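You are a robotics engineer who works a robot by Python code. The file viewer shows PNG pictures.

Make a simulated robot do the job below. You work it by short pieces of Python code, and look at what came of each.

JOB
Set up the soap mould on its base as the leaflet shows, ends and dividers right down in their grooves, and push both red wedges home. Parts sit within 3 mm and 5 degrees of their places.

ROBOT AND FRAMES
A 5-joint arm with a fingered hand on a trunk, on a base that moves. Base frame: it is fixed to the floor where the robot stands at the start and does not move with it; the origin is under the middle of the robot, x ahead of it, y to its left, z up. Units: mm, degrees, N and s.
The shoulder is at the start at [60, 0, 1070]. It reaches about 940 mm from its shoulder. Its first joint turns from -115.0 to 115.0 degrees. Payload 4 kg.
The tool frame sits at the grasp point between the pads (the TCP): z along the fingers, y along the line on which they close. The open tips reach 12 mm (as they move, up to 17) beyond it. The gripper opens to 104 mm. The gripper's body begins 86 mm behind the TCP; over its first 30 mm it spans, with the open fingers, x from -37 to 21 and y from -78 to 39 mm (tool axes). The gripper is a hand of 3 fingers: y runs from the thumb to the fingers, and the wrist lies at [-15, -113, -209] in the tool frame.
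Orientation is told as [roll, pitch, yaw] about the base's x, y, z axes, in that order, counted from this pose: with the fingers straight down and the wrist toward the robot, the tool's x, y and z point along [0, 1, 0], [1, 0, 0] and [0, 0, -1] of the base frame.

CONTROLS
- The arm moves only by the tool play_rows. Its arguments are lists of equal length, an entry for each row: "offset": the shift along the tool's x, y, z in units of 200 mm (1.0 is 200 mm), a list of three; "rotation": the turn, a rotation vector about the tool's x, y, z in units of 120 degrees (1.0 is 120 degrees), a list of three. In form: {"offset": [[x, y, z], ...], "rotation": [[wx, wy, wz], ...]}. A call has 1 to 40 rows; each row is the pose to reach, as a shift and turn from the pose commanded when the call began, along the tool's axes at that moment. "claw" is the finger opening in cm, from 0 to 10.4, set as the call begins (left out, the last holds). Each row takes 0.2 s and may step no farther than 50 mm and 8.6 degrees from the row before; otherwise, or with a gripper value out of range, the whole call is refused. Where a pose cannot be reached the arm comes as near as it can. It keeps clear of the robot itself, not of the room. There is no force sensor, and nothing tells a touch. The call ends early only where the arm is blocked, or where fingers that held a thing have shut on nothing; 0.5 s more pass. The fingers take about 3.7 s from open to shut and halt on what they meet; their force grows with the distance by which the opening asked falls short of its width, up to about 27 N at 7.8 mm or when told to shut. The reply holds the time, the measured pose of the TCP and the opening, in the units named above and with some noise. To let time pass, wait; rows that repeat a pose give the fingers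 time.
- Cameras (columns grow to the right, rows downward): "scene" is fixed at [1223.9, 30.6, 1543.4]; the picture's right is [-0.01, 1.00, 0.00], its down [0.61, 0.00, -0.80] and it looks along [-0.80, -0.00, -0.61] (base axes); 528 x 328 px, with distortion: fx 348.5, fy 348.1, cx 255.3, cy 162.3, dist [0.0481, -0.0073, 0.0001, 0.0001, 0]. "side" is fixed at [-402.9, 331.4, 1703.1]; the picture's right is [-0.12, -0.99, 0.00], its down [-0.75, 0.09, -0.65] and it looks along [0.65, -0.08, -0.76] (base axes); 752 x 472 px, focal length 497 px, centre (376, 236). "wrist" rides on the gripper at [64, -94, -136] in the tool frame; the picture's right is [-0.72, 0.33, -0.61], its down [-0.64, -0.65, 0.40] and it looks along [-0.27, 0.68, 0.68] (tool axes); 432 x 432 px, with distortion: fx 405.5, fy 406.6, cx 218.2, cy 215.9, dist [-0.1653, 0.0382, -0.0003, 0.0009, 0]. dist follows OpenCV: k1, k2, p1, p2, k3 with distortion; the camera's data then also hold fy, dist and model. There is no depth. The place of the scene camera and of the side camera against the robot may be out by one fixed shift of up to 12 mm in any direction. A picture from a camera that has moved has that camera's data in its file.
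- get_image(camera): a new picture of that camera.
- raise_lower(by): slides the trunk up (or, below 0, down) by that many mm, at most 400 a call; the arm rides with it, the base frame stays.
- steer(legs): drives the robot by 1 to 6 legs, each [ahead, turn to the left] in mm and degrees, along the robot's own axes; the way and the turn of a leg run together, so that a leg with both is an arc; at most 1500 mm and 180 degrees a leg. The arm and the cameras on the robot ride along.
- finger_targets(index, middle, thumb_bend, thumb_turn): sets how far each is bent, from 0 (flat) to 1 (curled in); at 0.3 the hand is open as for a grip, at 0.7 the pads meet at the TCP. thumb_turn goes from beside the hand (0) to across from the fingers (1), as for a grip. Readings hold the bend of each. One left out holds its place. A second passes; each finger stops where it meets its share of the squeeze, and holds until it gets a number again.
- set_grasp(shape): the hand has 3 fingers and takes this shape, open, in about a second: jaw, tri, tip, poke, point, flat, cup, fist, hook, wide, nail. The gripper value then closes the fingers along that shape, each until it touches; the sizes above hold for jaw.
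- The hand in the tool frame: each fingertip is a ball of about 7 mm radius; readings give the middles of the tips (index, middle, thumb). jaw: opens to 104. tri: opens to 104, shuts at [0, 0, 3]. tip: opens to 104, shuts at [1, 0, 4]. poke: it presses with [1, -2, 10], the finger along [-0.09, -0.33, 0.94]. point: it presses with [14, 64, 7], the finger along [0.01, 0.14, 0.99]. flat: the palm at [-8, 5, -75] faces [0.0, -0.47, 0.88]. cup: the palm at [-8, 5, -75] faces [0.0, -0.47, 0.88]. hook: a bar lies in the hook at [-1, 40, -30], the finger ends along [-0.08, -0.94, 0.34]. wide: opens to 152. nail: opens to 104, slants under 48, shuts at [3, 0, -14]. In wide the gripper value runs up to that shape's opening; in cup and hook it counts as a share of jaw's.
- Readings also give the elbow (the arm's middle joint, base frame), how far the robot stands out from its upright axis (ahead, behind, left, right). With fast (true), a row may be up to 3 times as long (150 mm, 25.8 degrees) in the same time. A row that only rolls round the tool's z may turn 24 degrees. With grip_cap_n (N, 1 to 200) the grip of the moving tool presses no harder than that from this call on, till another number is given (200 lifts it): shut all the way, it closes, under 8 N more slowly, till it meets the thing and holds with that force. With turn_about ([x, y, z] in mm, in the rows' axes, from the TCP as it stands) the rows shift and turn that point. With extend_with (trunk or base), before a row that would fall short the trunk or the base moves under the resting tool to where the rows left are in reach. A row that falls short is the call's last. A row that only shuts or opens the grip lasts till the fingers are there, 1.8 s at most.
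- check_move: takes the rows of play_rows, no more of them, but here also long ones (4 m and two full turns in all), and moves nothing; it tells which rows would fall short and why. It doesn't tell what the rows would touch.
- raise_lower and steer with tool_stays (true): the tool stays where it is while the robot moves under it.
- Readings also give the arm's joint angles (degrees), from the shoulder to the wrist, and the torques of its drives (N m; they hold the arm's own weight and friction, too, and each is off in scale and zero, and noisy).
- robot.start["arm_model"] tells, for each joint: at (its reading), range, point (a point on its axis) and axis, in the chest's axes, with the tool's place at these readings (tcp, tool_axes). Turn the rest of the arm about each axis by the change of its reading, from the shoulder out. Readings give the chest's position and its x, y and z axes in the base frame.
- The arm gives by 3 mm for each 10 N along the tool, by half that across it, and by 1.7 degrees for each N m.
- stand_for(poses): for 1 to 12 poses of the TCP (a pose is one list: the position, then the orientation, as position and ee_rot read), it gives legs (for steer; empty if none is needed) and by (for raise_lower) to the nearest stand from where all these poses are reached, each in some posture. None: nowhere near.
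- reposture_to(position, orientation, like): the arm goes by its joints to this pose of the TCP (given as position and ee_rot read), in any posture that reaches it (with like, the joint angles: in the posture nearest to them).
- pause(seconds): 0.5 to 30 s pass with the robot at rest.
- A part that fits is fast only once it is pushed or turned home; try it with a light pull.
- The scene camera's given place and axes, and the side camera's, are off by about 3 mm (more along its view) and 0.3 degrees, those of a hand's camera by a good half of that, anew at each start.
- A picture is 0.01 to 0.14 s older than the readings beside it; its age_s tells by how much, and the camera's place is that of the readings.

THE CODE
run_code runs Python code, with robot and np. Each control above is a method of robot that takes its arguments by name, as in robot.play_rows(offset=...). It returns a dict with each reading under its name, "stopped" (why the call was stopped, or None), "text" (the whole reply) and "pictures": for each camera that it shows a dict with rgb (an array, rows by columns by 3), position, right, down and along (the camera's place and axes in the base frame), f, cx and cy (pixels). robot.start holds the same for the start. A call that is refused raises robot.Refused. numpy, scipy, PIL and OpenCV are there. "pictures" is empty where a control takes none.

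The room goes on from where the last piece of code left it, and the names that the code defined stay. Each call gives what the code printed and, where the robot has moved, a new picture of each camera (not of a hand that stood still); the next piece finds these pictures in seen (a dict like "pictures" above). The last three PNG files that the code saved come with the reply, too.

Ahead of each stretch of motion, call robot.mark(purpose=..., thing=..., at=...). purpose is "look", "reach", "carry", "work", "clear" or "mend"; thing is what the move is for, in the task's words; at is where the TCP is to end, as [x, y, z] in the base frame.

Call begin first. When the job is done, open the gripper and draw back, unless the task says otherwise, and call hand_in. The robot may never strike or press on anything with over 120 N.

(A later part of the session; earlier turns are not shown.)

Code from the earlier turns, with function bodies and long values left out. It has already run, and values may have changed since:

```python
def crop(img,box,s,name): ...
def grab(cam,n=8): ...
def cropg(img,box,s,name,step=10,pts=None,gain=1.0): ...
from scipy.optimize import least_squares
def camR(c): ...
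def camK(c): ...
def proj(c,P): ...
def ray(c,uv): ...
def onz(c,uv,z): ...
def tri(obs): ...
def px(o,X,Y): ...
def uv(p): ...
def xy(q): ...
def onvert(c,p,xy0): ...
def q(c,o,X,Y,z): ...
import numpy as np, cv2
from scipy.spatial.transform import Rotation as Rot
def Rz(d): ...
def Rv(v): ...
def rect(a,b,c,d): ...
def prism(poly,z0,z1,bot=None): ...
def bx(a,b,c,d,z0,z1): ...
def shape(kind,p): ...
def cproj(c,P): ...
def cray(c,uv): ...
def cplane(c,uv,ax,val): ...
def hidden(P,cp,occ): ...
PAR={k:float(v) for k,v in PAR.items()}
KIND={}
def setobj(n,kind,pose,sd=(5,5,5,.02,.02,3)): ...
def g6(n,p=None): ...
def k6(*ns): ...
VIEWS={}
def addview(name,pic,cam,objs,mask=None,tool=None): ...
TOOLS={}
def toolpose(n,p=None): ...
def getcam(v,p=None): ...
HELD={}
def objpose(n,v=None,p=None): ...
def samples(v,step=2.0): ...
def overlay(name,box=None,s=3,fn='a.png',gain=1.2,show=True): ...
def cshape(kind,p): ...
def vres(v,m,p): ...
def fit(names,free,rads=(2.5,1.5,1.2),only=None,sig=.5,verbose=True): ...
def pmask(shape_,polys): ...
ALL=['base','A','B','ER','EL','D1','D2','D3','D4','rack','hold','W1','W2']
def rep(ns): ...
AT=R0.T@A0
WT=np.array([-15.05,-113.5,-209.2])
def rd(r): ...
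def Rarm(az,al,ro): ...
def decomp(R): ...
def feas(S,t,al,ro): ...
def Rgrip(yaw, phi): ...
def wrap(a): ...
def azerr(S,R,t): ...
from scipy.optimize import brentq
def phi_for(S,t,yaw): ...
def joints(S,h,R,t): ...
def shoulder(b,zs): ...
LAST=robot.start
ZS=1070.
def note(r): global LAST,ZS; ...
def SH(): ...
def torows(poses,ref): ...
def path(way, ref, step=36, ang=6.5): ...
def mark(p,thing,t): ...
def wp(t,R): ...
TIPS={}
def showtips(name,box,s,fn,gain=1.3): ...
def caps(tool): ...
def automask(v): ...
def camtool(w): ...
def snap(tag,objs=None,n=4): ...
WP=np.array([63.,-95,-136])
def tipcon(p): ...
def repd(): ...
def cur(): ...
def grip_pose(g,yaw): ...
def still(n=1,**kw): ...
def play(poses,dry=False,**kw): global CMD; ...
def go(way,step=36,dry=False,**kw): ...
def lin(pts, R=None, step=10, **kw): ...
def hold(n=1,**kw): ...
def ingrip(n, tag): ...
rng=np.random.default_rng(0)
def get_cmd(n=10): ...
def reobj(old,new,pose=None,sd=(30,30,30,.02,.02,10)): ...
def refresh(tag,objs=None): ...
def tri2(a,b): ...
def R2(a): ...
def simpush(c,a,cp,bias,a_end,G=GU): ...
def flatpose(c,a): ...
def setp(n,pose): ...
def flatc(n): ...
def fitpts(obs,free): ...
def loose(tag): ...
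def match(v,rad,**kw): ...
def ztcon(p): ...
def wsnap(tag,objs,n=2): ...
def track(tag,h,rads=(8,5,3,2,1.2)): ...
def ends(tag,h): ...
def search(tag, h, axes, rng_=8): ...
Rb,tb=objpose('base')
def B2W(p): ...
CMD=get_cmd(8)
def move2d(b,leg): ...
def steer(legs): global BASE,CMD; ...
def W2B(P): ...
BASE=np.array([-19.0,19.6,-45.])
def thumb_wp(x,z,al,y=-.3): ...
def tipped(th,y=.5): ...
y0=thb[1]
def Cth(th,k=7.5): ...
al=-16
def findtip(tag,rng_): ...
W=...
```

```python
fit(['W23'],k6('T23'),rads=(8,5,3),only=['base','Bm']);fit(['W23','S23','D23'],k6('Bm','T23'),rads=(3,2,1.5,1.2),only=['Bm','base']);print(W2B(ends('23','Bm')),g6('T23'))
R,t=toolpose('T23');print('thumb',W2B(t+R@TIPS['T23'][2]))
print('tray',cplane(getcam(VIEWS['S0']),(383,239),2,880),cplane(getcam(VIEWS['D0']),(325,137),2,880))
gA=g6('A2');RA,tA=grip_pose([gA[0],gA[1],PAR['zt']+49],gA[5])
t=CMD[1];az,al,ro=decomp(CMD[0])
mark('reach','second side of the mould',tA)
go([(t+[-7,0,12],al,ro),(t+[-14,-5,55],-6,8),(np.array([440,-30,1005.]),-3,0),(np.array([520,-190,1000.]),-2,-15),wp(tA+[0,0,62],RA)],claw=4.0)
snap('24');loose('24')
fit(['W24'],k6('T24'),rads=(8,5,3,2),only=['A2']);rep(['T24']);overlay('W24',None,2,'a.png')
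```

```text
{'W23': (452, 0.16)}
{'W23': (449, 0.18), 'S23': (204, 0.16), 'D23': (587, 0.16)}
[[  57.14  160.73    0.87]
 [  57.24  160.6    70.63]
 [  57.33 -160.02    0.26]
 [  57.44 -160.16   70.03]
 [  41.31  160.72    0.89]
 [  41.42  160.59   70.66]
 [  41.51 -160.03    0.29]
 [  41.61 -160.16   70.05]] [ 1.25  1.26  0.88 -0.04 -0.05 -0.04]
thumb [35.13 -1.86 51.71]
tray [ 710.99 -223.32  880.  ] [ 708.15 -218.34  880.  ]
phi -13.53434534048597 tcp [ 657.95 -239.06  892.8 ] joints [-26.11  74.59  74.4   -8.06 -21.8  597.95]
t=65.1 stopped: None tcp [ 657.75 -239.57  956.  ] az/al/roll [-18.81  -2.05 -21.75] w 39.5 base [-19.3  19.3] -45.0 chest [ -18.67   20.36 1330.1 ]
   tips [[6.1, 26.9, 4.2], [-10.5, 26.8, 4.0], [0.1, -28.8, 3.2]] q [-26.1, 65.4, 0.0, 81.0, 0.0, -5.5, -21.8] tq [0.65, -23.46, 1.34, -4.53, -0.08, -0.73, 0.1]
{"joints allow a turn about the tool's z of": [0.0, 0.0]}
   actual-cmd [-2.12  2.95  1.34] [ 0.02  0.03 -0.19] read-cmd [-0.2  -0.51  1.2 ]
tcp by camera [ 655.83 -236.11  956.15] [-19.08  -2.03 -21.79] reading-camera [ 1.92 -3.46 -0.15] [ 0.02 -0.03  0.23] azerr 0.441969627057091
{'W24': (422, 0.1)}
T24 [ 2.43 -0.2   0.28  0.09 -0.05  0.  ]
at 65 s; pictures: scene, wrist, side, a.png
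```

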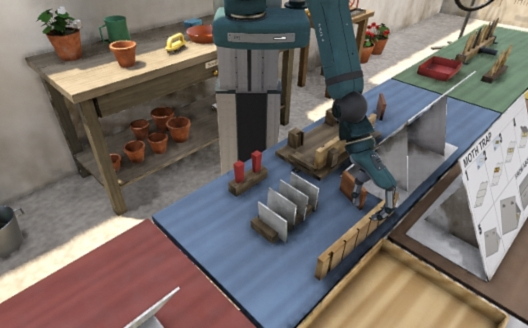

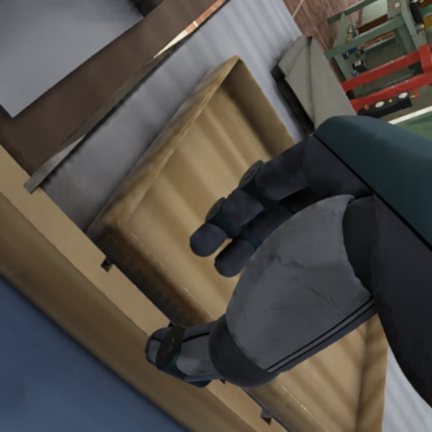

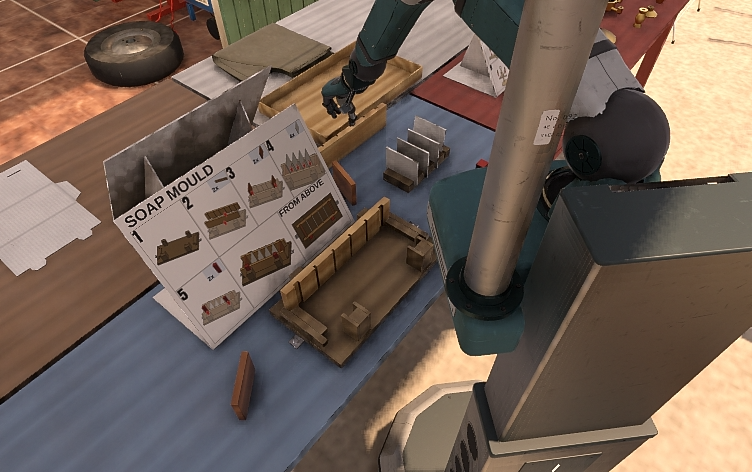

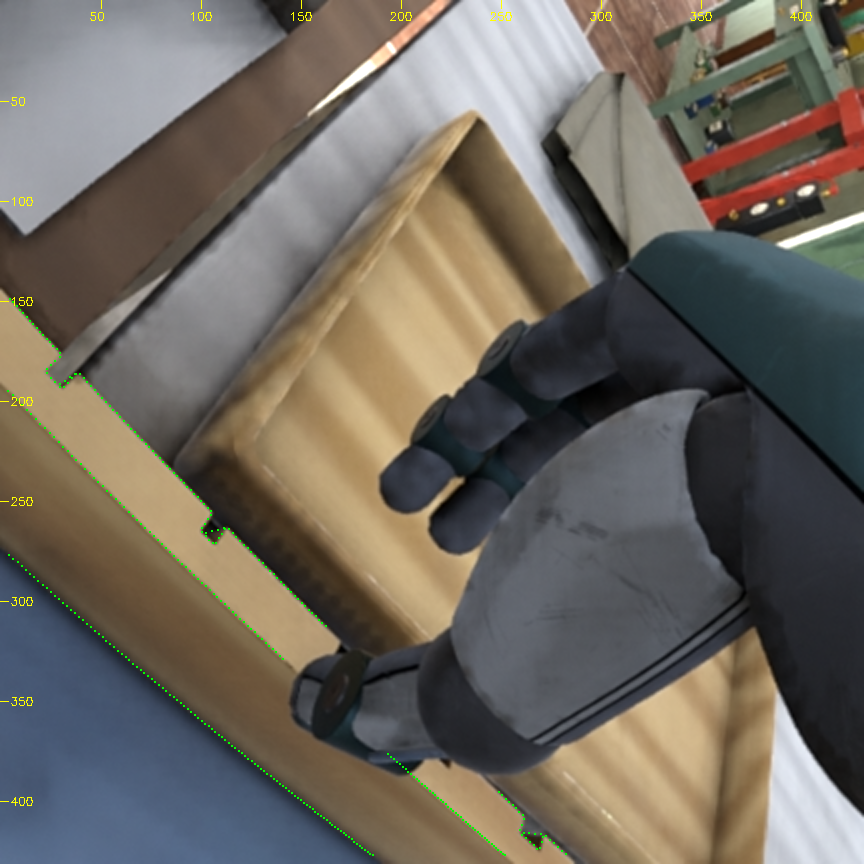

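```python
tA2=tA+[0,-1,-2]
go([wp(tA2+[0,0,25],RA),wp(tA2,RA)],step=20,claw=3.0)
hold(claw=0.0,grip_cap_n=10)
wsnap('25',ALL);OB=ingrip('A2','25');VIEWS['W25']['objs']=OB
fit(['W25'],k6('A2h'),rads=(8,5,3,2,1.2),only=['A2h']);rep(['A2h'])
mark('carry','second side of the mould',B2W([-52,0,50]))
lin([CMD[1]+[0,0,8]],step=3)
track('26','A2h')
def intool(h):
    R0_,t0=HELD[h];g=g6(h);return R0_@Rv(g[3:]),t0+R0_@g[:3]
print(intool('A2h'),ends('26','A2h')[::2]);overlay('W26',None,2,'a.png')
```

```text
t=66.6 stopped: None tcp [ 659.16 -241.83  891.1 ] az/al/roll [-19.09  -2.18 -21.85] w 27.7 base [-19.3  19.3] -45.0 chest [ -18.81   20.36 1330.1 ]
   tips [[5.5, 22.5, 4.3], [-10.6, 22.1, 4.2], [0.4, -23.3, 3.6]] q [-26.0, 74.8, 0.0, 74.2, 0.0, -8.2, -21.9] tq [0.61, -23.4, 0.93, -4.13, -0.06, -0.75, 0.14]
{"joints allow a turn about the tool's z of": [0.0, 0.0]}
   actual-cmd [-1.14 -0.45 -0.12] [-0.07 -0.09 -0.1 ] read-cmd [ 1.21 -1.77  0.3 ]
t=68.1 stopped: None tcp [ 658.88 -241.55  891.1 ] az/al/roll [-19.09  -2.18 -21.85] w 9.5 base [-19.3  19.3] -45.0 chest [ -18.95   20.36 1330.1 ]
   tips [[5.8, 11.2, 5.4], [-10.6, 12.7, 4.6], [0.5, -13.4, 3.5]] q [-26.0, 74.8, 0.0, 74.3, 0.0, -8.3, -21.8] tq [0.8, -23.87, 1.54, -4.42, 0.0, -0.68, 0.13]
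{"joints allow a turn about the tool's z of": [0.0, 0.0]}
   actual-cmd [-1.41 -0.09 -0.06] [-0.06 -0.14 -0.1 ] read-cmd [ 0.93 -1.49  0.3 ]
{'W25': (522, 0.12)}
A2h [-2.71 -2.06 -0.59 -0.01  0.09  0.06]
t=69.1 stopped: None tcp [ 658.95 -238.79  898.8 ] az/al/roll [-19.09  -2.18 -21.85] w 9.2 base [-19.3  19.3] -45.0 chest [ -18.67   20.36 1330.1 ]
   tips [[5.8, 11.2, 5.4], [-10.6, 12.7, 4.6], [0.5, -13.4, 3.5]] q [-26.1, 73.7, 0.0, 75.2, 0.0, -8.0, -21.8] tq [1.48, -24.26, 1.62, -5.31, -0.01, -0.85, 0.15]
{"joints allow a turn about the tool's z of": [0.0, 0.0]}
   actual-cmd [-1.49  2.49  0.12] [ 0.08 -0.09 -0.14] read-cmd [ 1.    1.27 -0.  ]
{'W26': (524, 0.11)}
A2h [-2.51 -2.83 -0.89 -0.76 -0.08  0.44]
(array([[ 0.01,  0.97, -0.22],
       [ 1.  , -0.01,  0.  ],
       [-0.  , -0.22, -0.98]]), array([ 9.6 , -1.75, 50.39])) [[ 643.34 -400.06  849.39]
 [ 650.27  -79.4   845.97]
 [ 659.16 -400.4   849.4 ]
 [ 666.09  -79.74  845.97]]
at 69 s; pictures: scene, wrist, side, a.png
```

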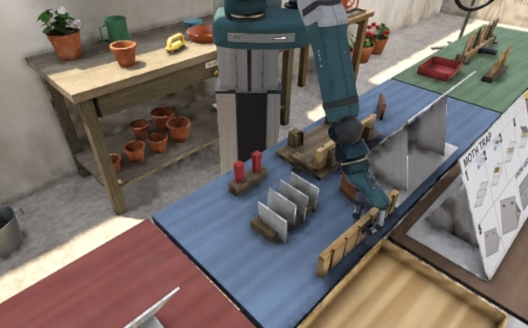

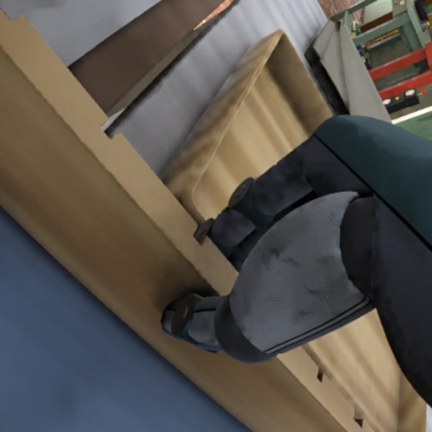

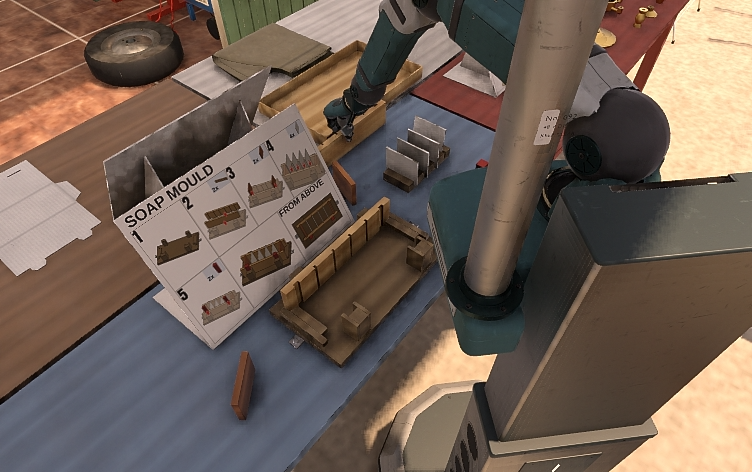

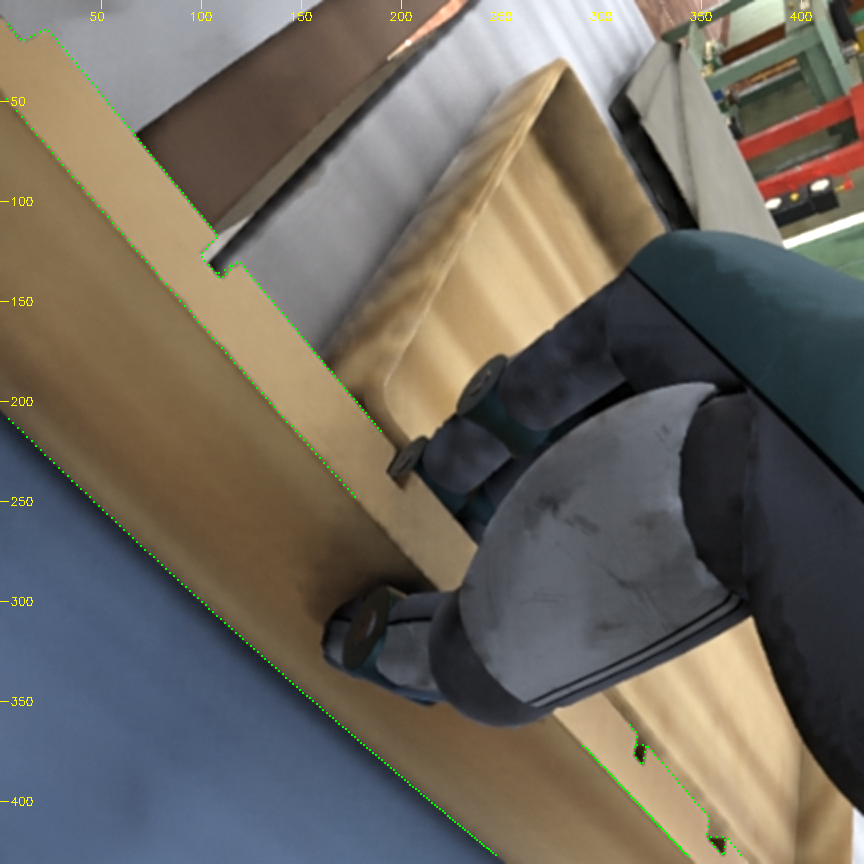

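```python
t=CMD[1];az,al,ro=decomp(CMD[0]);d=np.array([np.cos(np.radians(az)),np.sin(np.radians(az)),0])
lin([t+[0,0,24]],step=8)
track('27','A2h');g=g6('A2h')
assert abs(g[2]+.9)<1 and abs(g[4])<3
go([(t+[0,0,75],al,ro),(t+[0,0,135]-45*d,al,ro),(t+[0,0,155]-145*d,al,ro)],step=22)
track('28','A2h')
def place_pose(h,Rw,tw):
    Ri,ti=intool(h);R=Rw@Ri.T;return R,tw-R@ti
Rp,tp=place_pose('A2h',Rb,B2W([-51.8,0,0]));print(tp,decomp(Rp))
def solve_leg(R,t,legs,lo,hi):
    def f(d):
        b=BASE
        for l in legs(d): b=move2d(b,l)
        return azerr(shoulder(b,ZS),R,t)
    d=brentq(f,lo,hi);b=BASE
    for l in legs(d): b=move2d(b,l)
    print('legs',legs(d),'base',b,'joints',joints(shoulder(b,ZS),b[2],R,t));return legs(d)
L=solve_leg(Rp,tp,lambda d:[[d,0]],-600,0)
```

```text
t=70.0 stopped: None tcp [ 658.1  -239.92  924.9 ] az/al/roll [-19.09  -2.18 -21.85] w 9.2 base [-19.3  19.3] -45.0 chest [ -18.88   20.29 1330.1 ]
   tips [[5.8, 11.2, 5.4], [-10.6, 12.7, 4.6], [0.5, -13.4, 3.5]] q [-26.1, 70.0, 0.0, 78.0, 0.0, -7.1, -21.8] tq [0.83, -23.43, 1.31, -5.37, -0.01, -0.82, 0.17]
{"joints allow a turn about the tool's z of": [0.0, 0.0]}
   actual-cmd [-0.5   1.45  1.48] [-0.01 -0.16 -0.13] read-cmd [0.15 0.14 2.1 ]
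{'W27': (523, 0.12)}
A2h [-2.32 -2.9  -0.96 -0.82 -0.24  0.46]
t=73.0 stopped: None tcp [ 520.15 -192.62 1053.1 ] az/al/roll [-19.09  -2.18 -21.85] w 9.0 base [-19.3  19.3] -45.0 chest [ -18.88   20.29 1330.1 ]
   tips [[5.8, 11.2, 5.4], [-10.6, 12.7, 4.6], [0.5, -13.4, 3.5]] q [-26.1, 37.9, 0.0, 119.9, 0.0, -17.1, -21.8] tq [0.89, -18.26, 1.27, -4.79, -0.05, -0.88, 0.13]
{"joints allow a turn about the tool's z of": [0.0, 0.0]}
   actual-cmd [-0.54  0.52 -0.89] [ 0.05 -0.18 -0.14] read-cmd [-0.68  0.3  -0.7 ]
{'W28': (505, 0.1)}
A2h [-2.17 -3.18 -1.19 -1.36 -0.12 -1.14]
[315.91  61.78 909.47] (np.float64(-14.969331379662076), np.float64(-1.7202801332948354), np.float64(-19.797233951910922))
legs [[-309.837322484012, 0]] base [-238.09  238.69  -45.  ] joints [-30.03  61.3  109.11 -29.13 -19.8  463.44]
at 73 s; pictures: scene, wrist, side
```

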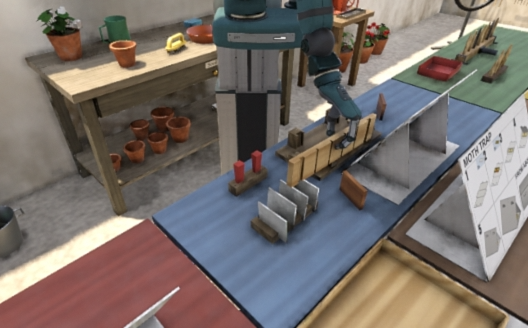

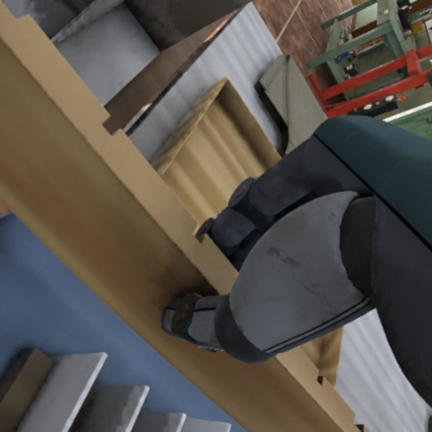

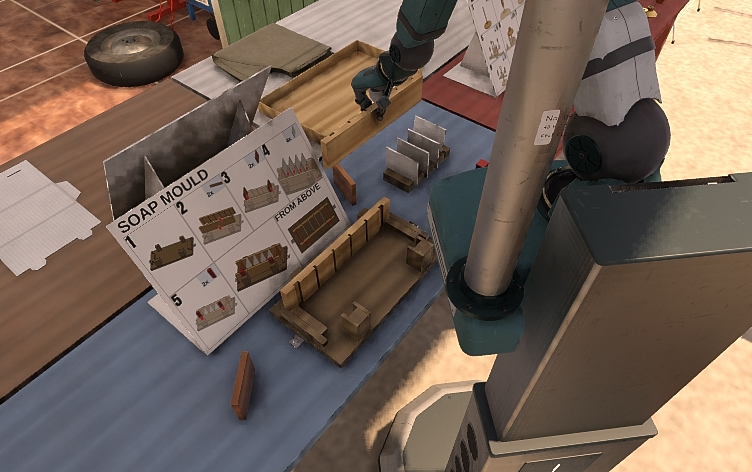

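```python
snap('29',OB);loose('29')
_shape=shape
def shape(kind,p):
    if kind=='leaf2':
        return np.array(prism(rect(0,2,-208.5,208.5),0,297),float),np.array([[(0,-208.5,0),(2,208.5,297)]],float)
    return _shape(kind,p)
for nme,vs,dv in (('lf0',['D0'],0),('lf1',['D29'],20)):
    setobj(nme,'leaf2',(477,152+dv,845,0,30.5,0),(30,30,1,.1,1,5))
cD=getcam(VIEWS['D0'])
print('before',cplane(cD,(354,221),2,845),cplane(cD,(213,349),2,845),'now',cplane(cD,(348.5,225),2,845),cplane(cD,(207,355),2,845))
setp('leaf',(476,172,845,0,31,0))
def boxdist(P,R,t,B):
    o=(P-t)@R;d=np.full(len(P),1e9)
    for lo,hi in B:
        q=np.abs(o-(lo+hi)/2)-(hi-lo)/2;d=np.minimum(d,np.linalg.norm(np.maximum(q,0),axis=1)+np.minimum(q.max(1),0))
    return d
def obstacles(skip=()):
    O={n:(*objpose(n),shape(KIND[n],PAR)[1]) for n in ALL+['leaf'] if n not in skip}
    I=np.eye(3);z=PAR['zt'];o=np.zeros(3)
    O['table']=(I,o,np.array([[(212,-2000,z-25),(1200,2000,z)]]));O['tray']=(I,o,np.array([[(705,-620,z),(1000,-215,z+50)]]))
    O['leafback']=(I,o,np.array([[(500,-40,z),(660,385,z+20)],[(570,40,z),(660,310,z+150)],[(620,40,z),(660,310,z+255)]]))
    O['redleaf']=(I,o,np.array([[(484,-1140,z),(660,-712,z+260)]]));O['mothleaf']=(I,o,np.array([[(715,-170,z),(900,300,z+260)]]))
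    return O
def handpts(w):
    y=w/2+7.5;T_=np.array([0,-y,3.]);ip=np.array([0,-y*.8-12,-17]);mc=np.array([0,-y*.45-32,-48])
    C=[(WT,WT,50),(WT,WT+AT*85,42),((-8,-53,-129),(-3,20,-80),27),(WP,WP,20),(WP,(-15,-65,-145),9),((0,-38,-100),mc,15),(mc,ip,9.5),(ip,T_,8)]
    for x0,x1 in ((12,6),(-17,-11)):
        k=np.array([x0,27+y*.5,-28]);C+=[((x0,25,-72),k,11),(k,(x1,y,4),7.5)]
    P=[];Rr=[]
    for a,b,r in C:
        a,b=np.array(a,float),np.array(b,float);n=int(np.linalg.norm(b-a)/r*2.5)+1;P.append(np.linspace(a,b,n+1));Rr+=[r]*(n+1)
    return np.vstack(P),np.array(Rr)
def clearance(poses,w=None,held=None,skip=(),lim=25,start=None):
    w=LAST['grip_width'] if w is None else w;P,Rr=handpts(w);O=obstacles(tuple(skip)+((held[:-1],) if held else ()))
    sets={'hand':(P,Rr)}
    if held:
        E=cshape(KIND[held],PAR).reshape(-1,3);lo,hi=E.min(0),E.max(0);g=np.stack(np.meshgrid(*[np.linspace(a,b,int((b-a)/8)+2) for a,b in zip(lo,hi)]),-1).reshape(-1,3);Ri,ti=intool(held);sets['part']=(g@Ri.T+ti,np.zeros(len(g)))
    ps=[start or CMD]+list(poses);Q=[]
    for i,(a,b) in enumerate(zip(ps[:-1],ps[1:])):
        dr=Rot.from_matrix(b[0]@a[0].T).as_rotvec();m=int(np.linalg.norm(b[1]-a[1])/7+np.linalg.norm(dr)*20)+1
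        Q+=[(i+1,Rot.from_rotvec(dr*k/m).as_matrix()@a[0],a[1]+(b[1]-a[1])*k/m) for k in range(1,m+1)]
    out={}
    for sn,(P,Rr) in sets.items():
        A=np.vstack([P@R.T+t for i,R,t in Q]);rr=np.tile(Rr,len(Q))
        for n,o in O.items():
            d=boxdist(A,*o)-rr;j=d.argmin()
            if d[j]<lim: out[sn+'-'+n]=(round(float(d[j]),1),Q[j//len(P)][0])
    print('clearance (mm,row of %d)'%len(poses),out);return out
def steer_poses(legs):
    b=BASE.copy();out=[];R,t=CMD;loc=(Rz(-b[2])@R,Rz(-b[2])@(t-[b[0],b[1],0]));leg=1e9
    for l in legs:
        n=int(abs(l[0])/40+abs(l[1])/4)+1
        for k in range(n):
            b=move2d(b,(l[0]/n,l[1]/n));out.append((Rz(b[2])@loc[0],Rz(b[2])@loc[1]+[b[0],b[1],0]))
            leg=min(leg,*[np.hypot(228-b[0],np.clip(b[1],lo,hi)-b[1]) for lo,hi in ((-640,-505),(640,790))])
    print('base centre to nearest table leg',round(leg),'end tcp',out[-1][1]);return out
clearance(steer_poses(L),held='A2h',lim=60)
```

```text
tcp by camera [ 520.29 -192.39 1052.92] [-18.99  -2.21 -21.63] reading-camera [-0.14 -0.22  0.18] [-0.12  0.08  0.07] azerr 0.046145304715281554
before [477.27 -58.36 845.  ] [477.76 362.14 845.  ] now [479.29 -40.78 845.  ] [476.87 377.35 845.  ]
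base centre to nearest table leg 613 end tcp [ 301.74   26.18 1053.8 ]
clearance (mm,row of 8) {'part-leaf': (32.7, 1)}
at 73 s; pictures: none, as the robot has not moved
```

```python
setp('leaf',(477,168,845,0,31,0.3))
HOLDING='A2h'
_play=play
def play(poses,dry=False,minclear=4,skip=(),**kw):
    w=kw.get('claw');cl=clearance(poses,w=None if not w else max(w*10,0),held=HOLDING,skip=skip)
    if not dry and minclear is not None and any(v[0]<minclear for v in cl.values()): raise RuntimeError('too near')
    return _play(poses,dry,**kw)
def hold(n=1,**kw): return _play([CMD]*n,**kw)
steer(L)
track('30','A2h')
Rp,tp=place_pose('A2h',Rb,B2W([-50,0,0]));print(tp,decomp(Rp),azerr(SH(),Rp,tp))
def nearest(R,t,wt=(1,1,1)):
    az,al,ro=decomp(R);S=SH()
    s=least_squares(lambda x:np.degrees(Rot.from_matrix(feas(S,t,*x)@R.T).as_rotvec())*wt,[al,ro]);print('   residual turn',s.fun/wt);return feas(S,t,*s.x)
Rn=nearest(Rp,tp,(2,1,2))
go([wp(tp+[2,0,72],Rn)],step=22)
snap('31',OB);loose('31')
fit(['W31'],k6('T31'),rads=(8,5,3),only=['base','Bm']);fit(['W31','S31','D31'],k6('A2h','T31'),rads=(3,2,1.5,1.2),only=['A2h','base','Bm']);rep(['A2h','T31'])
print(W2B(ends('31','A2h')));overlay('W31',None,2,'a.png');overlay('S31',(265,80,400,190),8,'b.png');overlay('D31',(250,190,460,380),5,'c.png',1.5)
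```

```text
t=75.4 stopped: None tcp [ 301.44   26.38 1054.9 ] az/al/roll [-19.19  -2.18 -21.85] w 8.8 base [-237.73  238.01] -45.3 chest [-239.07  239.78 1329.9 ]
   tips [[7.2, 12.1, 5.0], [-10.6, 12.7, 4.6], [0.5, -13.4, 3.5]] q [-26.1, 37.9, 0.0, 119.8, 0.0, -16.9, -21.8] tq [1.06, -18.24, 1.18, -4.44, 0.02, -0.95, 0.14]
planned [-238.09  238.69  -45.  ] by cmd [-237.85  239.07    0.27] -45.050994143486406 [-0.02 -0.12] by chest [-239.07  239.78 1329.9 ] -45.085943604811966
azerr -0.11495769659140365
{'W30': (362, 0.32)}
A2h [-4.92 -2.9   1.37 -0.69 -0.01  0.54]
[320.44  62.06 906.88] (np.float64(-17.43033836043791), np.float64(-1.990745954678765), np.float64(-20.792476042320864)) 3.35113934904021
   residual turn [ 1.07 -1.13  0.83]
clearance (mm,row of 6) {'part-base': (17.3, 6)}
t=77.2 stopped: None tcp [322.58  62.65 978.9 ] az/al/roll [-14.9   -2.74 -18.65] w 8.4 base [-237.66  237.94] -45.3 chest [-238.37  239.36 1329.3 ]
   tips [[7.2, 12.1, 5.0], [-10.6, 12.7, 4.6], [1.0, -13.8, 2.6]] q [-30.2, 50.6, 0.0, 114.3, 0.0, -24.7, -18.6] tq [0.18, -20.26, 1.59, -3.15, -0.09, -1.02, 0.13]
{"joints allow a turn about the tool's z of": [0.0, 0.0]}
   actual-cmd [-2.21 -0.31 -0.67] [ 0.01  0.04 -0.18] read-cmd [0.14 0.59 0.02]
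tcp by camera [320.23  61.75 978.21] [-15.11  -2.74 -18.69] reading-camera [2.36 0.9  0.69] [ 0.02 -0.    0.17] azerr 0.12404778752676293
{'W31': (342, 0.41)}
{'W31': (688, 0.28), 'S31': (268, 0.16), 'D31': (592, 0.17)}
A2h [-4.17 -1.74  0.2   0.07  0.05  0.23]
T31 [ 3.48  1.8   1.2   0.12 -0.11  0.03]
[[ -51.61 -156.65   65.69]
 [ -52.97 -159.04  135.39]
 [ -54.06  163.91   76.6 ]
 [ -55.43  161.52  146.31]
 [ -35.78 -156.54   66.  ]
 [ -37.15 -158.92  135.71]
 [ -38.24  164.02   76.92]
 [ -39.6   161.63  146.62]]
at 77 s; pictures: scene, wrist, side, a.png, b.png, c.png
```

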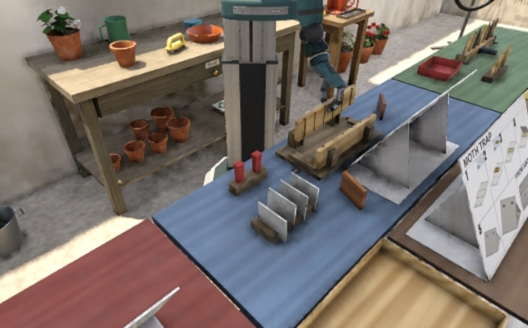

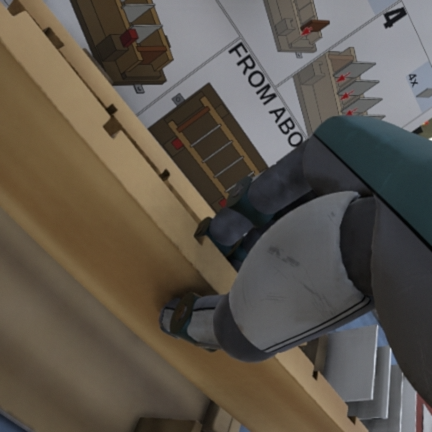

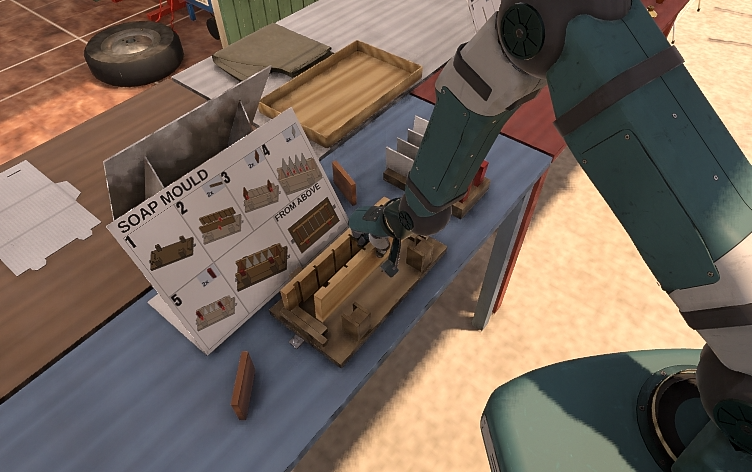

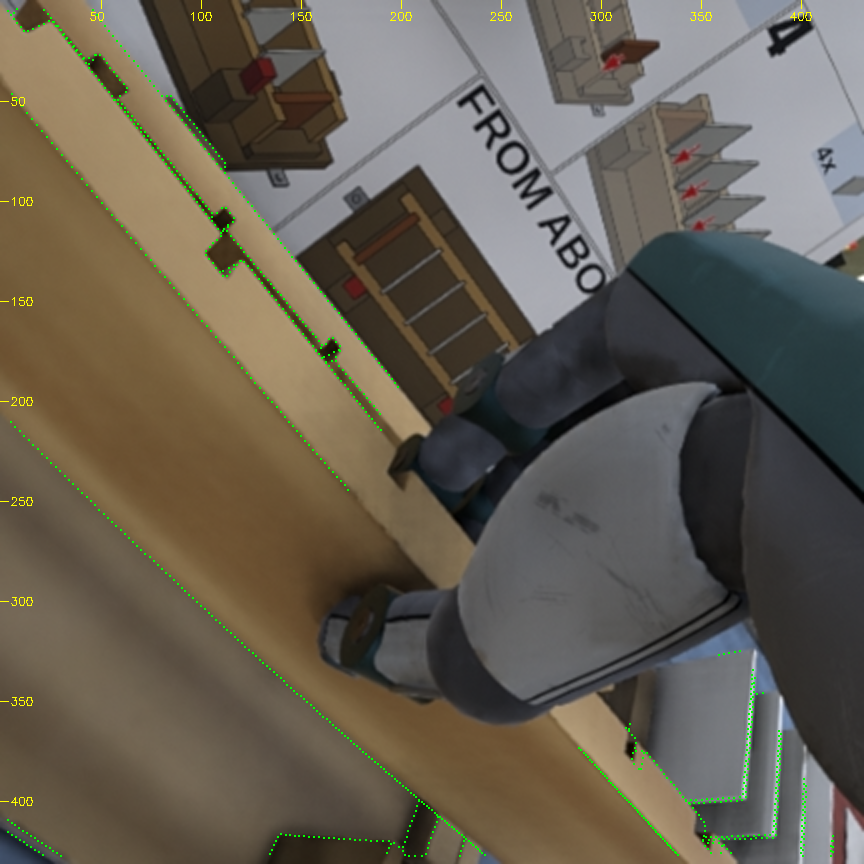

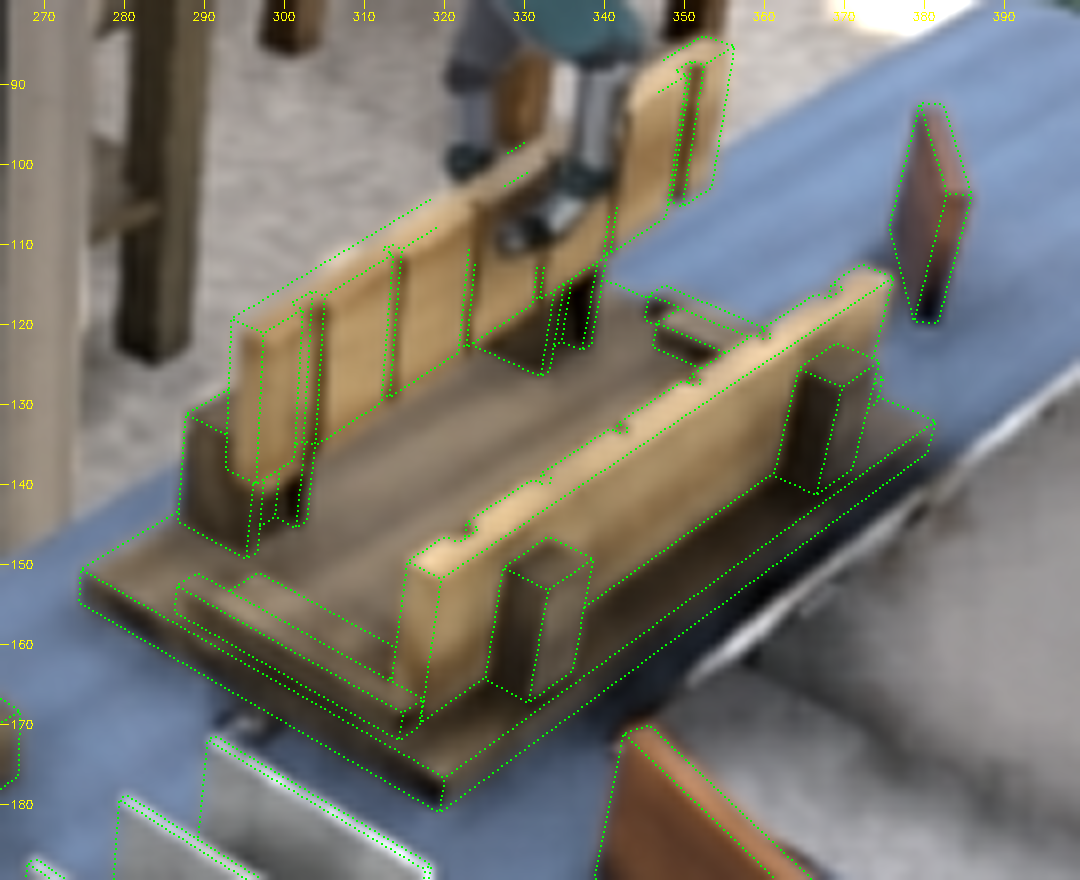

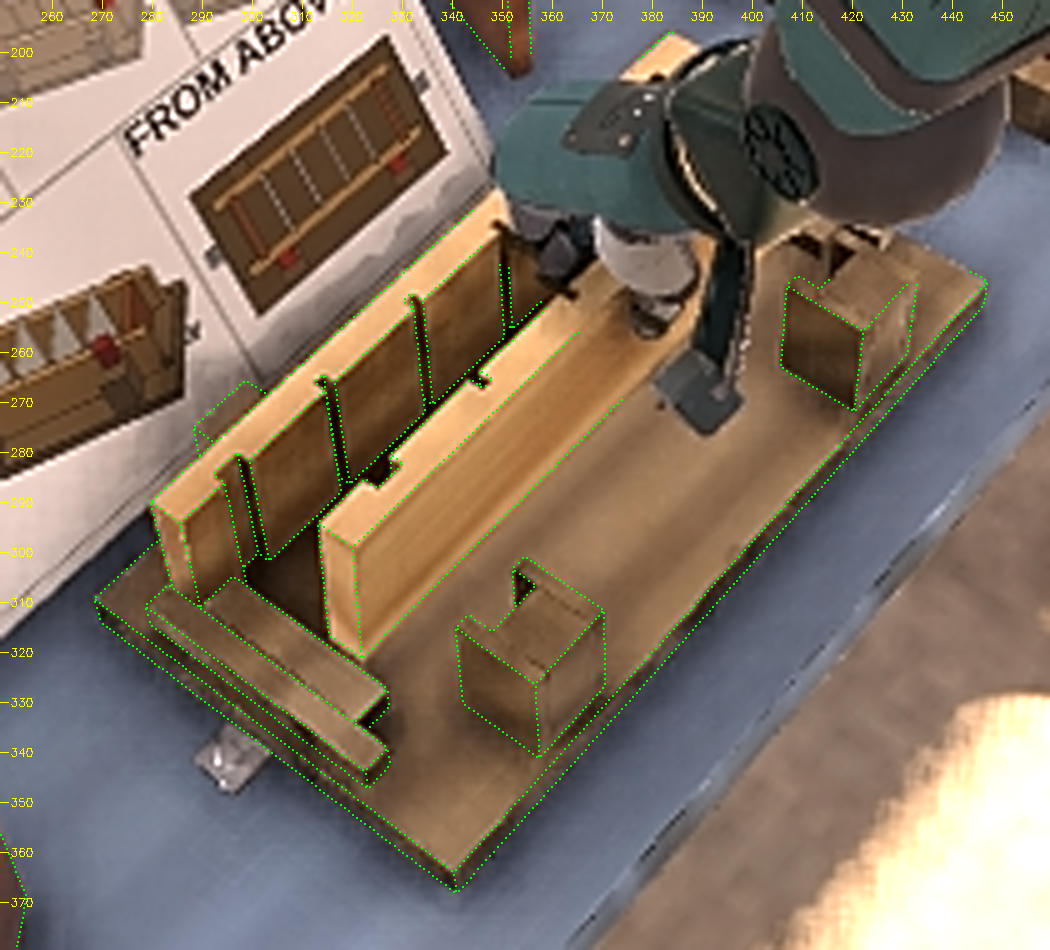

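```python
def score(views,only):
    sc=[]
    for n in views:
        v=VIEWS[n];m=match(v,1.2,only=only);sc.append(np.sum(m['w']*np.exp(-.5*(vres(v,m,PAR)/.3)**2)) if len(m['s']) else 0)
    return np.array(sc)
def multi(views,h,starts,n=6,sd=(1,1,1,1,1,1),rads=(8,5,3,2,1.2),extra=(),only=None):
    res=[];fr=k6(h)+list(extra);x0=[PAR[k] for k in extra]
    for g0 in starts:
        for i in range(n):
            g=np.array(g0,float)+(rng.normal(size=6)*sd if i else 0);PAR.update(zip(fr,[*g,*x0]))
            fit(views,fr,rads=rads,only=only or [h],verbose=False);s=score(views,[h]);res.append((s.sum(),[PAR[k] for k in fr],s))
    res.sort(key=lambda x:-x[0]);PAR.update(zip(fr,res[0][1]))
    for r_ in res[:3]: print('  ',r_[2],np.array(r_[1]))
st=[[-2.32,-2.9,-.96,-.82,-.24,.46],[-2.17,-3.18,-1.19,-1.36,-.12,-1.14]]
multi(['W30'],'A2h',st,4);multi(['W31'],'A2h',st,4)
setp('T31',[2,1,.5,0,0,0]);loose('31');fit(['W31'],k6('T31'),rads=(8,5,3),only=['base','Bm','d1','d2','d3']);rep(['T31'])
fit(['W31','S31','D31'],k6('A2h','T31'),rads=(2,2,1.5,1.2),only=['A2h','base','Bm']);rep(['A2h','T31'])
print(W2B(ends('31','A2h')));overlay('W31',None,2,'a.png');overlay('S31',(265,80,400,190),8,'b.png');overlay('D31',(250,190,460,380),5,'c.png',1.5)
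```

```text
[124.99] [-3.28 -1.42 -1.21  0.68  0.92  1.99]
   [124.89] [-3.28 -1.42 -1.22  0.68  0.93  1.99]
   [124.84] [-3.28 -1.42 -1.21  0.68  0.93  1.99]
   [118.15] [-3.1  -0.79 -1.37  0.94  0.48  1.11]
   [118.13] [-3.1  -0.79 -1.37  0.94  0.48  1.1 ]
   [118.06] [-3.1  -0.8  -1.36  0.94  0.48  1.1 ]
{'W31': (309, 0.21)}
T31 [ 3.01  1.86  1.22  0.1  -0.3   0.01]
{'W31': (763, 0.14), 'S31': (277, 0.16), 'D31': (589, 0.17)}
A2h [-2.92 -0.8  -1.42  0.92  0.37  1.08]
T31 [ 3.51  1.91  1.17  0.08 -0.11 -0.02]
[[ -47.98 -155.57   61.9 ]
 [ -48.96 -158.93  131.58]
 [ -55.06  164.74   77.28]
 [ -56.03  161.37  146.95]
 [ -32.16 -155.23   62.14]
 [ -33.13 -158.59  131.81]
 [ -39.24  165.08   77.52]
 [ -40.21  161.71  147.19]]
at 77 s; pictures: a.png, b.png, c.png
```

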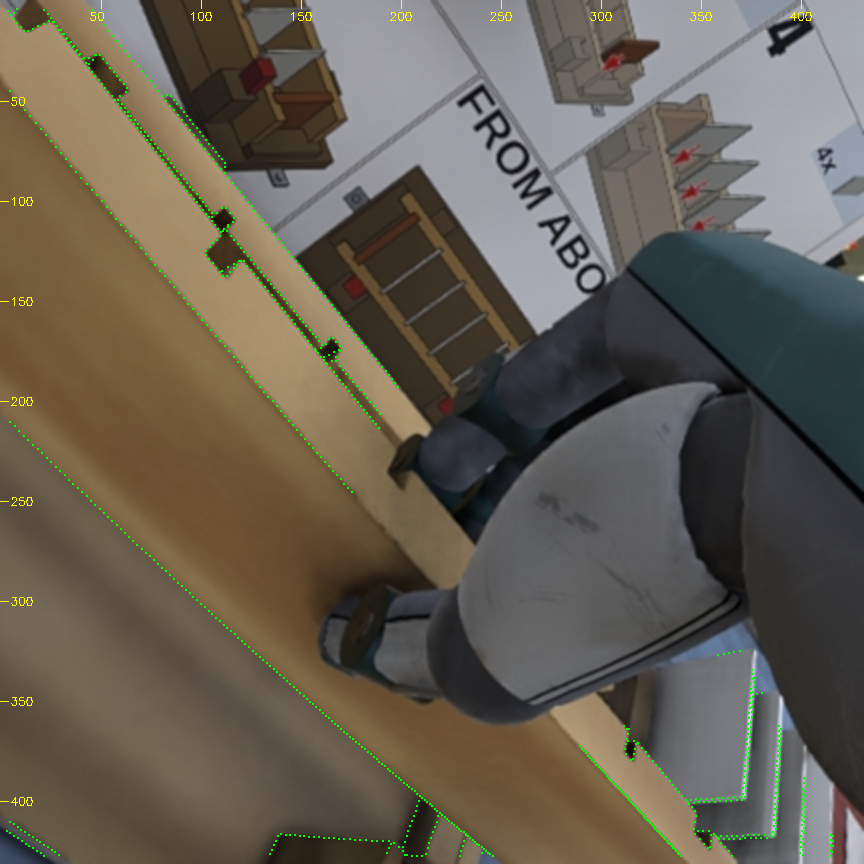

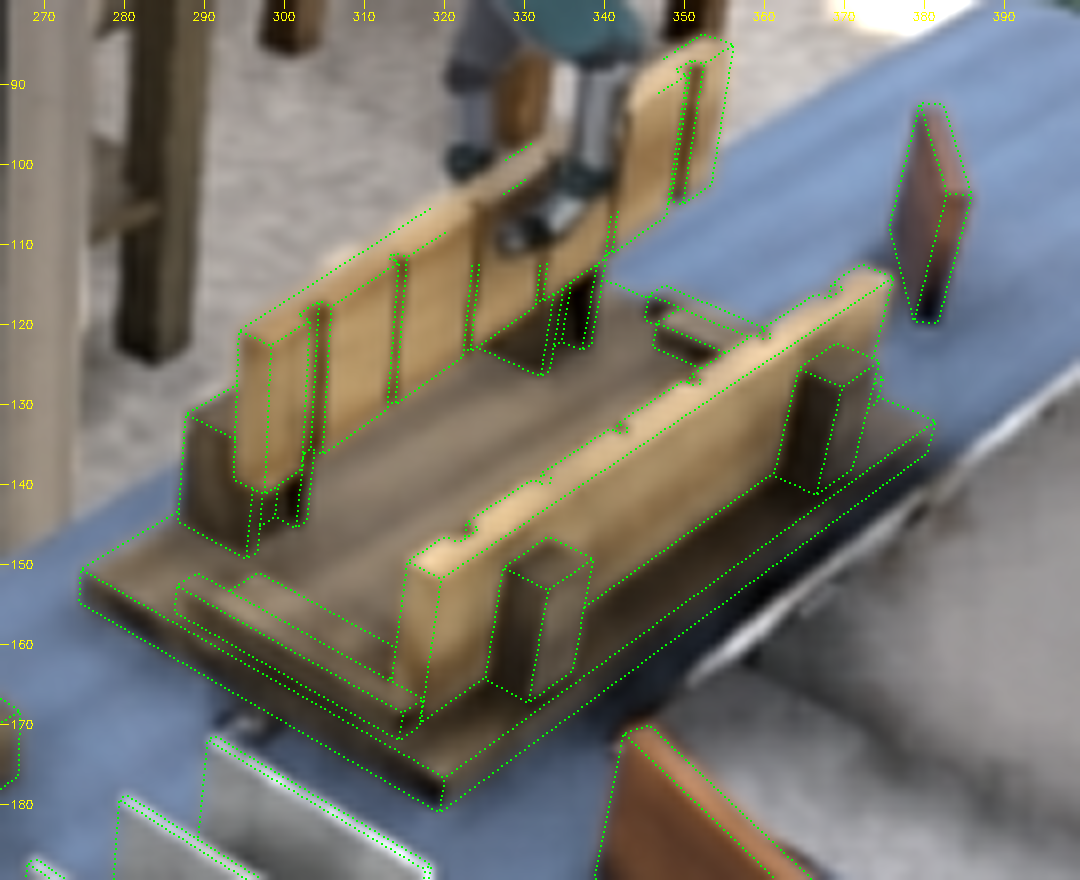

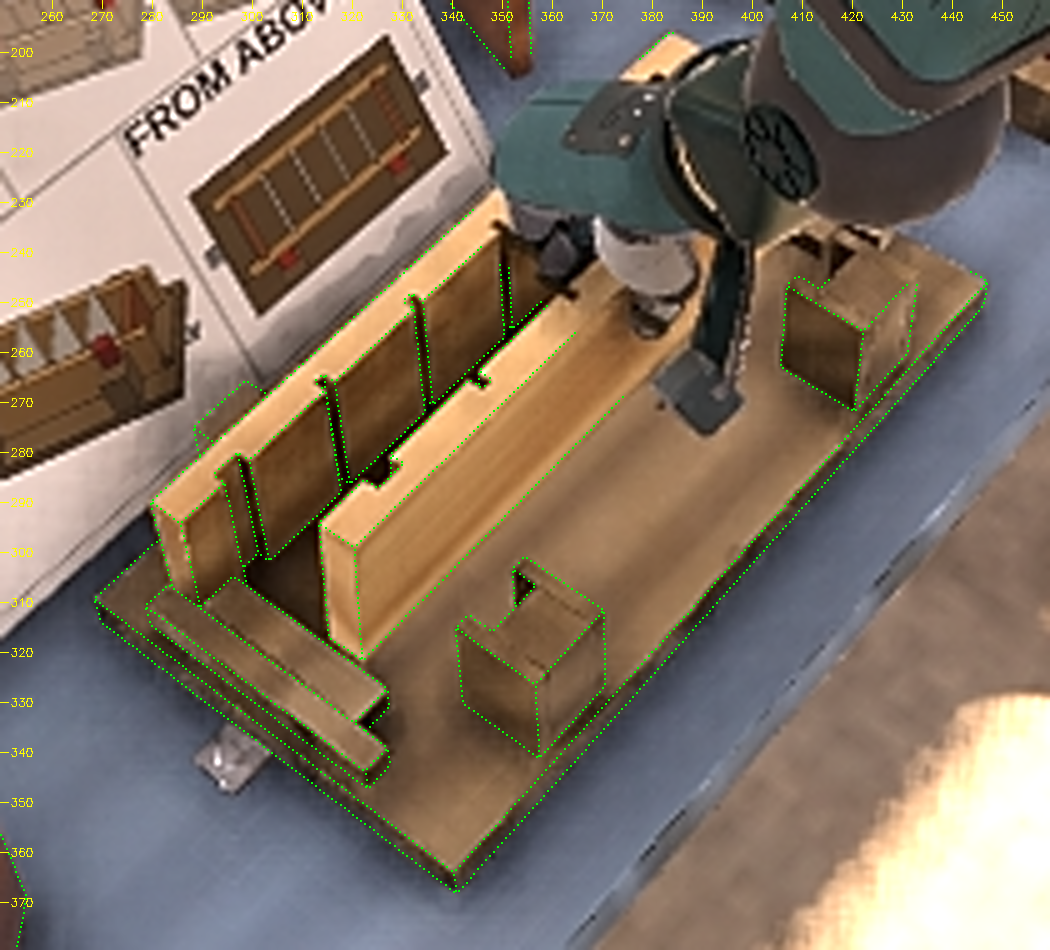

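```python
def correct(tag,h,Rw,loc,pw,wt=(1,1,1)):
    # the commanded pose that brings the part's point loc to pw, its turn as near Rw as the joints allow
    Ro,to=objpose(h,VIEWS['W'+tag]);Rc,tc=CMD;Ri=Rc.T@Ro;pi=Rc.T@(to+Ro@np.array(loc,float)-tc)
    R=Rw@Ri.T;t=pw-R@pi;az,al,ro=decomp(R);S=SH();print('   azerr',azerr(S,R,t))
    def ps(x):
        t_=t
        for i in range(4): R_=feas(S,t_,*x);t_=pw-R_@pi
        return R_,t_
    s=least_squares(lambda x:np.degrees(Rot.from_matrix(ps(x)[0]@R.T).as_rotvec())*wt,[al,ro]);R_,t_=ps(s.x);print('   residual turn',s.fun/wt,'shift',t_-tc);return R_,t_
Rn,tn=correct('31','A2h',Rb,(0,-160.3,0),B2W([-50.5,-157,17]),(.05,1,1))
lin([tn+[0,0,42],tn],R=Rn,step=10,minclear=None)
def look(tag,h,st=('base','Bm'),n=3):
    snap(tag,OB);loose(tag)
    if h: multi(['W'+tag],h,[g6(h)],n)
    R,t=rd(LAST);setp('T'+tag,[*((t-TOOLS['T'+tag][1])*.5+TB),0,0,0])
    fit(['W'+tag],k6('T'+tag),rads=(8,5,3),only=list(st))
    fit([k+tag for k in 'WSD'],k6('T'+tag,*([h] if h else [])),rads=(2,2,1.5,1.2),only=list(st)+[h]);rep(['T'+tag]+([h] if h else []))
    print('tool-cmd',toolpose('T'+tag)[1]-CMD[1])
    if h: print(W2B(ends(tag,h)))
TB=np.array([1.5,1.5,.8])
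look('32','A2h');overlay('W32',None,2,'a.png');overlay('S32',(265,90,400,190),8,'b.png');overlay('D32',(250,190,460,380),5,'c.png',1.5)
```

```text
azerr 6.43081799351873
   residual turn [ 3.59 -0.    0.01] shift [ -6.2   -2.5  -42.71]
clearance (mm,row of 6) {'part-base': (1.8, 4)}
t=78.8 stopped: None tcp [315.86  60.32 934.8 ] az/al/roll [-15.28  -1.88 -17.86] w 8.4 base [-237.66  237.94] -45.3 chest [-238.22  239.36 1329.3 ]
   tips [[7.2, 12.1, 5.0], [-10.6, 12.7, 4.6], [1.0, -13.8, 2.6]] q [-29.8, 57.1, 0.0, 111.5, 0.0, -27.5, -17.8] tq [1.03, -19.79, 1.36, -3.27, -0.08, -0.91, 0.08]
{"joints allow a turn about the tool's z of": [0.0, 0.0]}
   actual-cmd [-0.88  0.53 -1.21] [-0.2  -0.15  0.1 ] read-cmd [-0.37  0.75 -1.37]
tcp by camera [315.36  60.1  934.97] [-15.51  -1.91 -18.01] reading-camera [ 0.51  0.22 -0.17] [0.1  0.   0.12] azerr 0.18597065328316376
   [141.08] [-3.02 -0.84 -1.38  0.86  0.42  1.05]
   [140.66] [-3.01 -0.83 -1.39  0.86  0.42  1.05]
   [140.34] [-3.01 -0.83 -1.39  0.86  0.42  1.05]
{'W32': (533, 0.21)}
{'W32': (996, 0.13), 'S32': (265, 0.14), 'D32': (589, 0.16)}
T32 [ 1.8   2.36  1.42  0.18 -0.06 -0.1 ]
A2h [-3.03 -0.83 -1.39  0.85  0.44  1.05]
tool-cmd [0.91 2.9  0.21]
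[[ -58.37 -155.93   17.2 ]
 [ -58.42 -160.09   86.84]
 [ -59.34  164.25   36.35]
 [ -59.39  160.09  105.98]
 [ -42.54 -155.88   17.22]
 [ -42.59 -160.05   86.85]
 [ -43.51  164.3    36.36]
 [ -43.56  160.13  106.  ]]
at 79 s; pictures: scene, wrist, side, a.png, b.png, c.png
```

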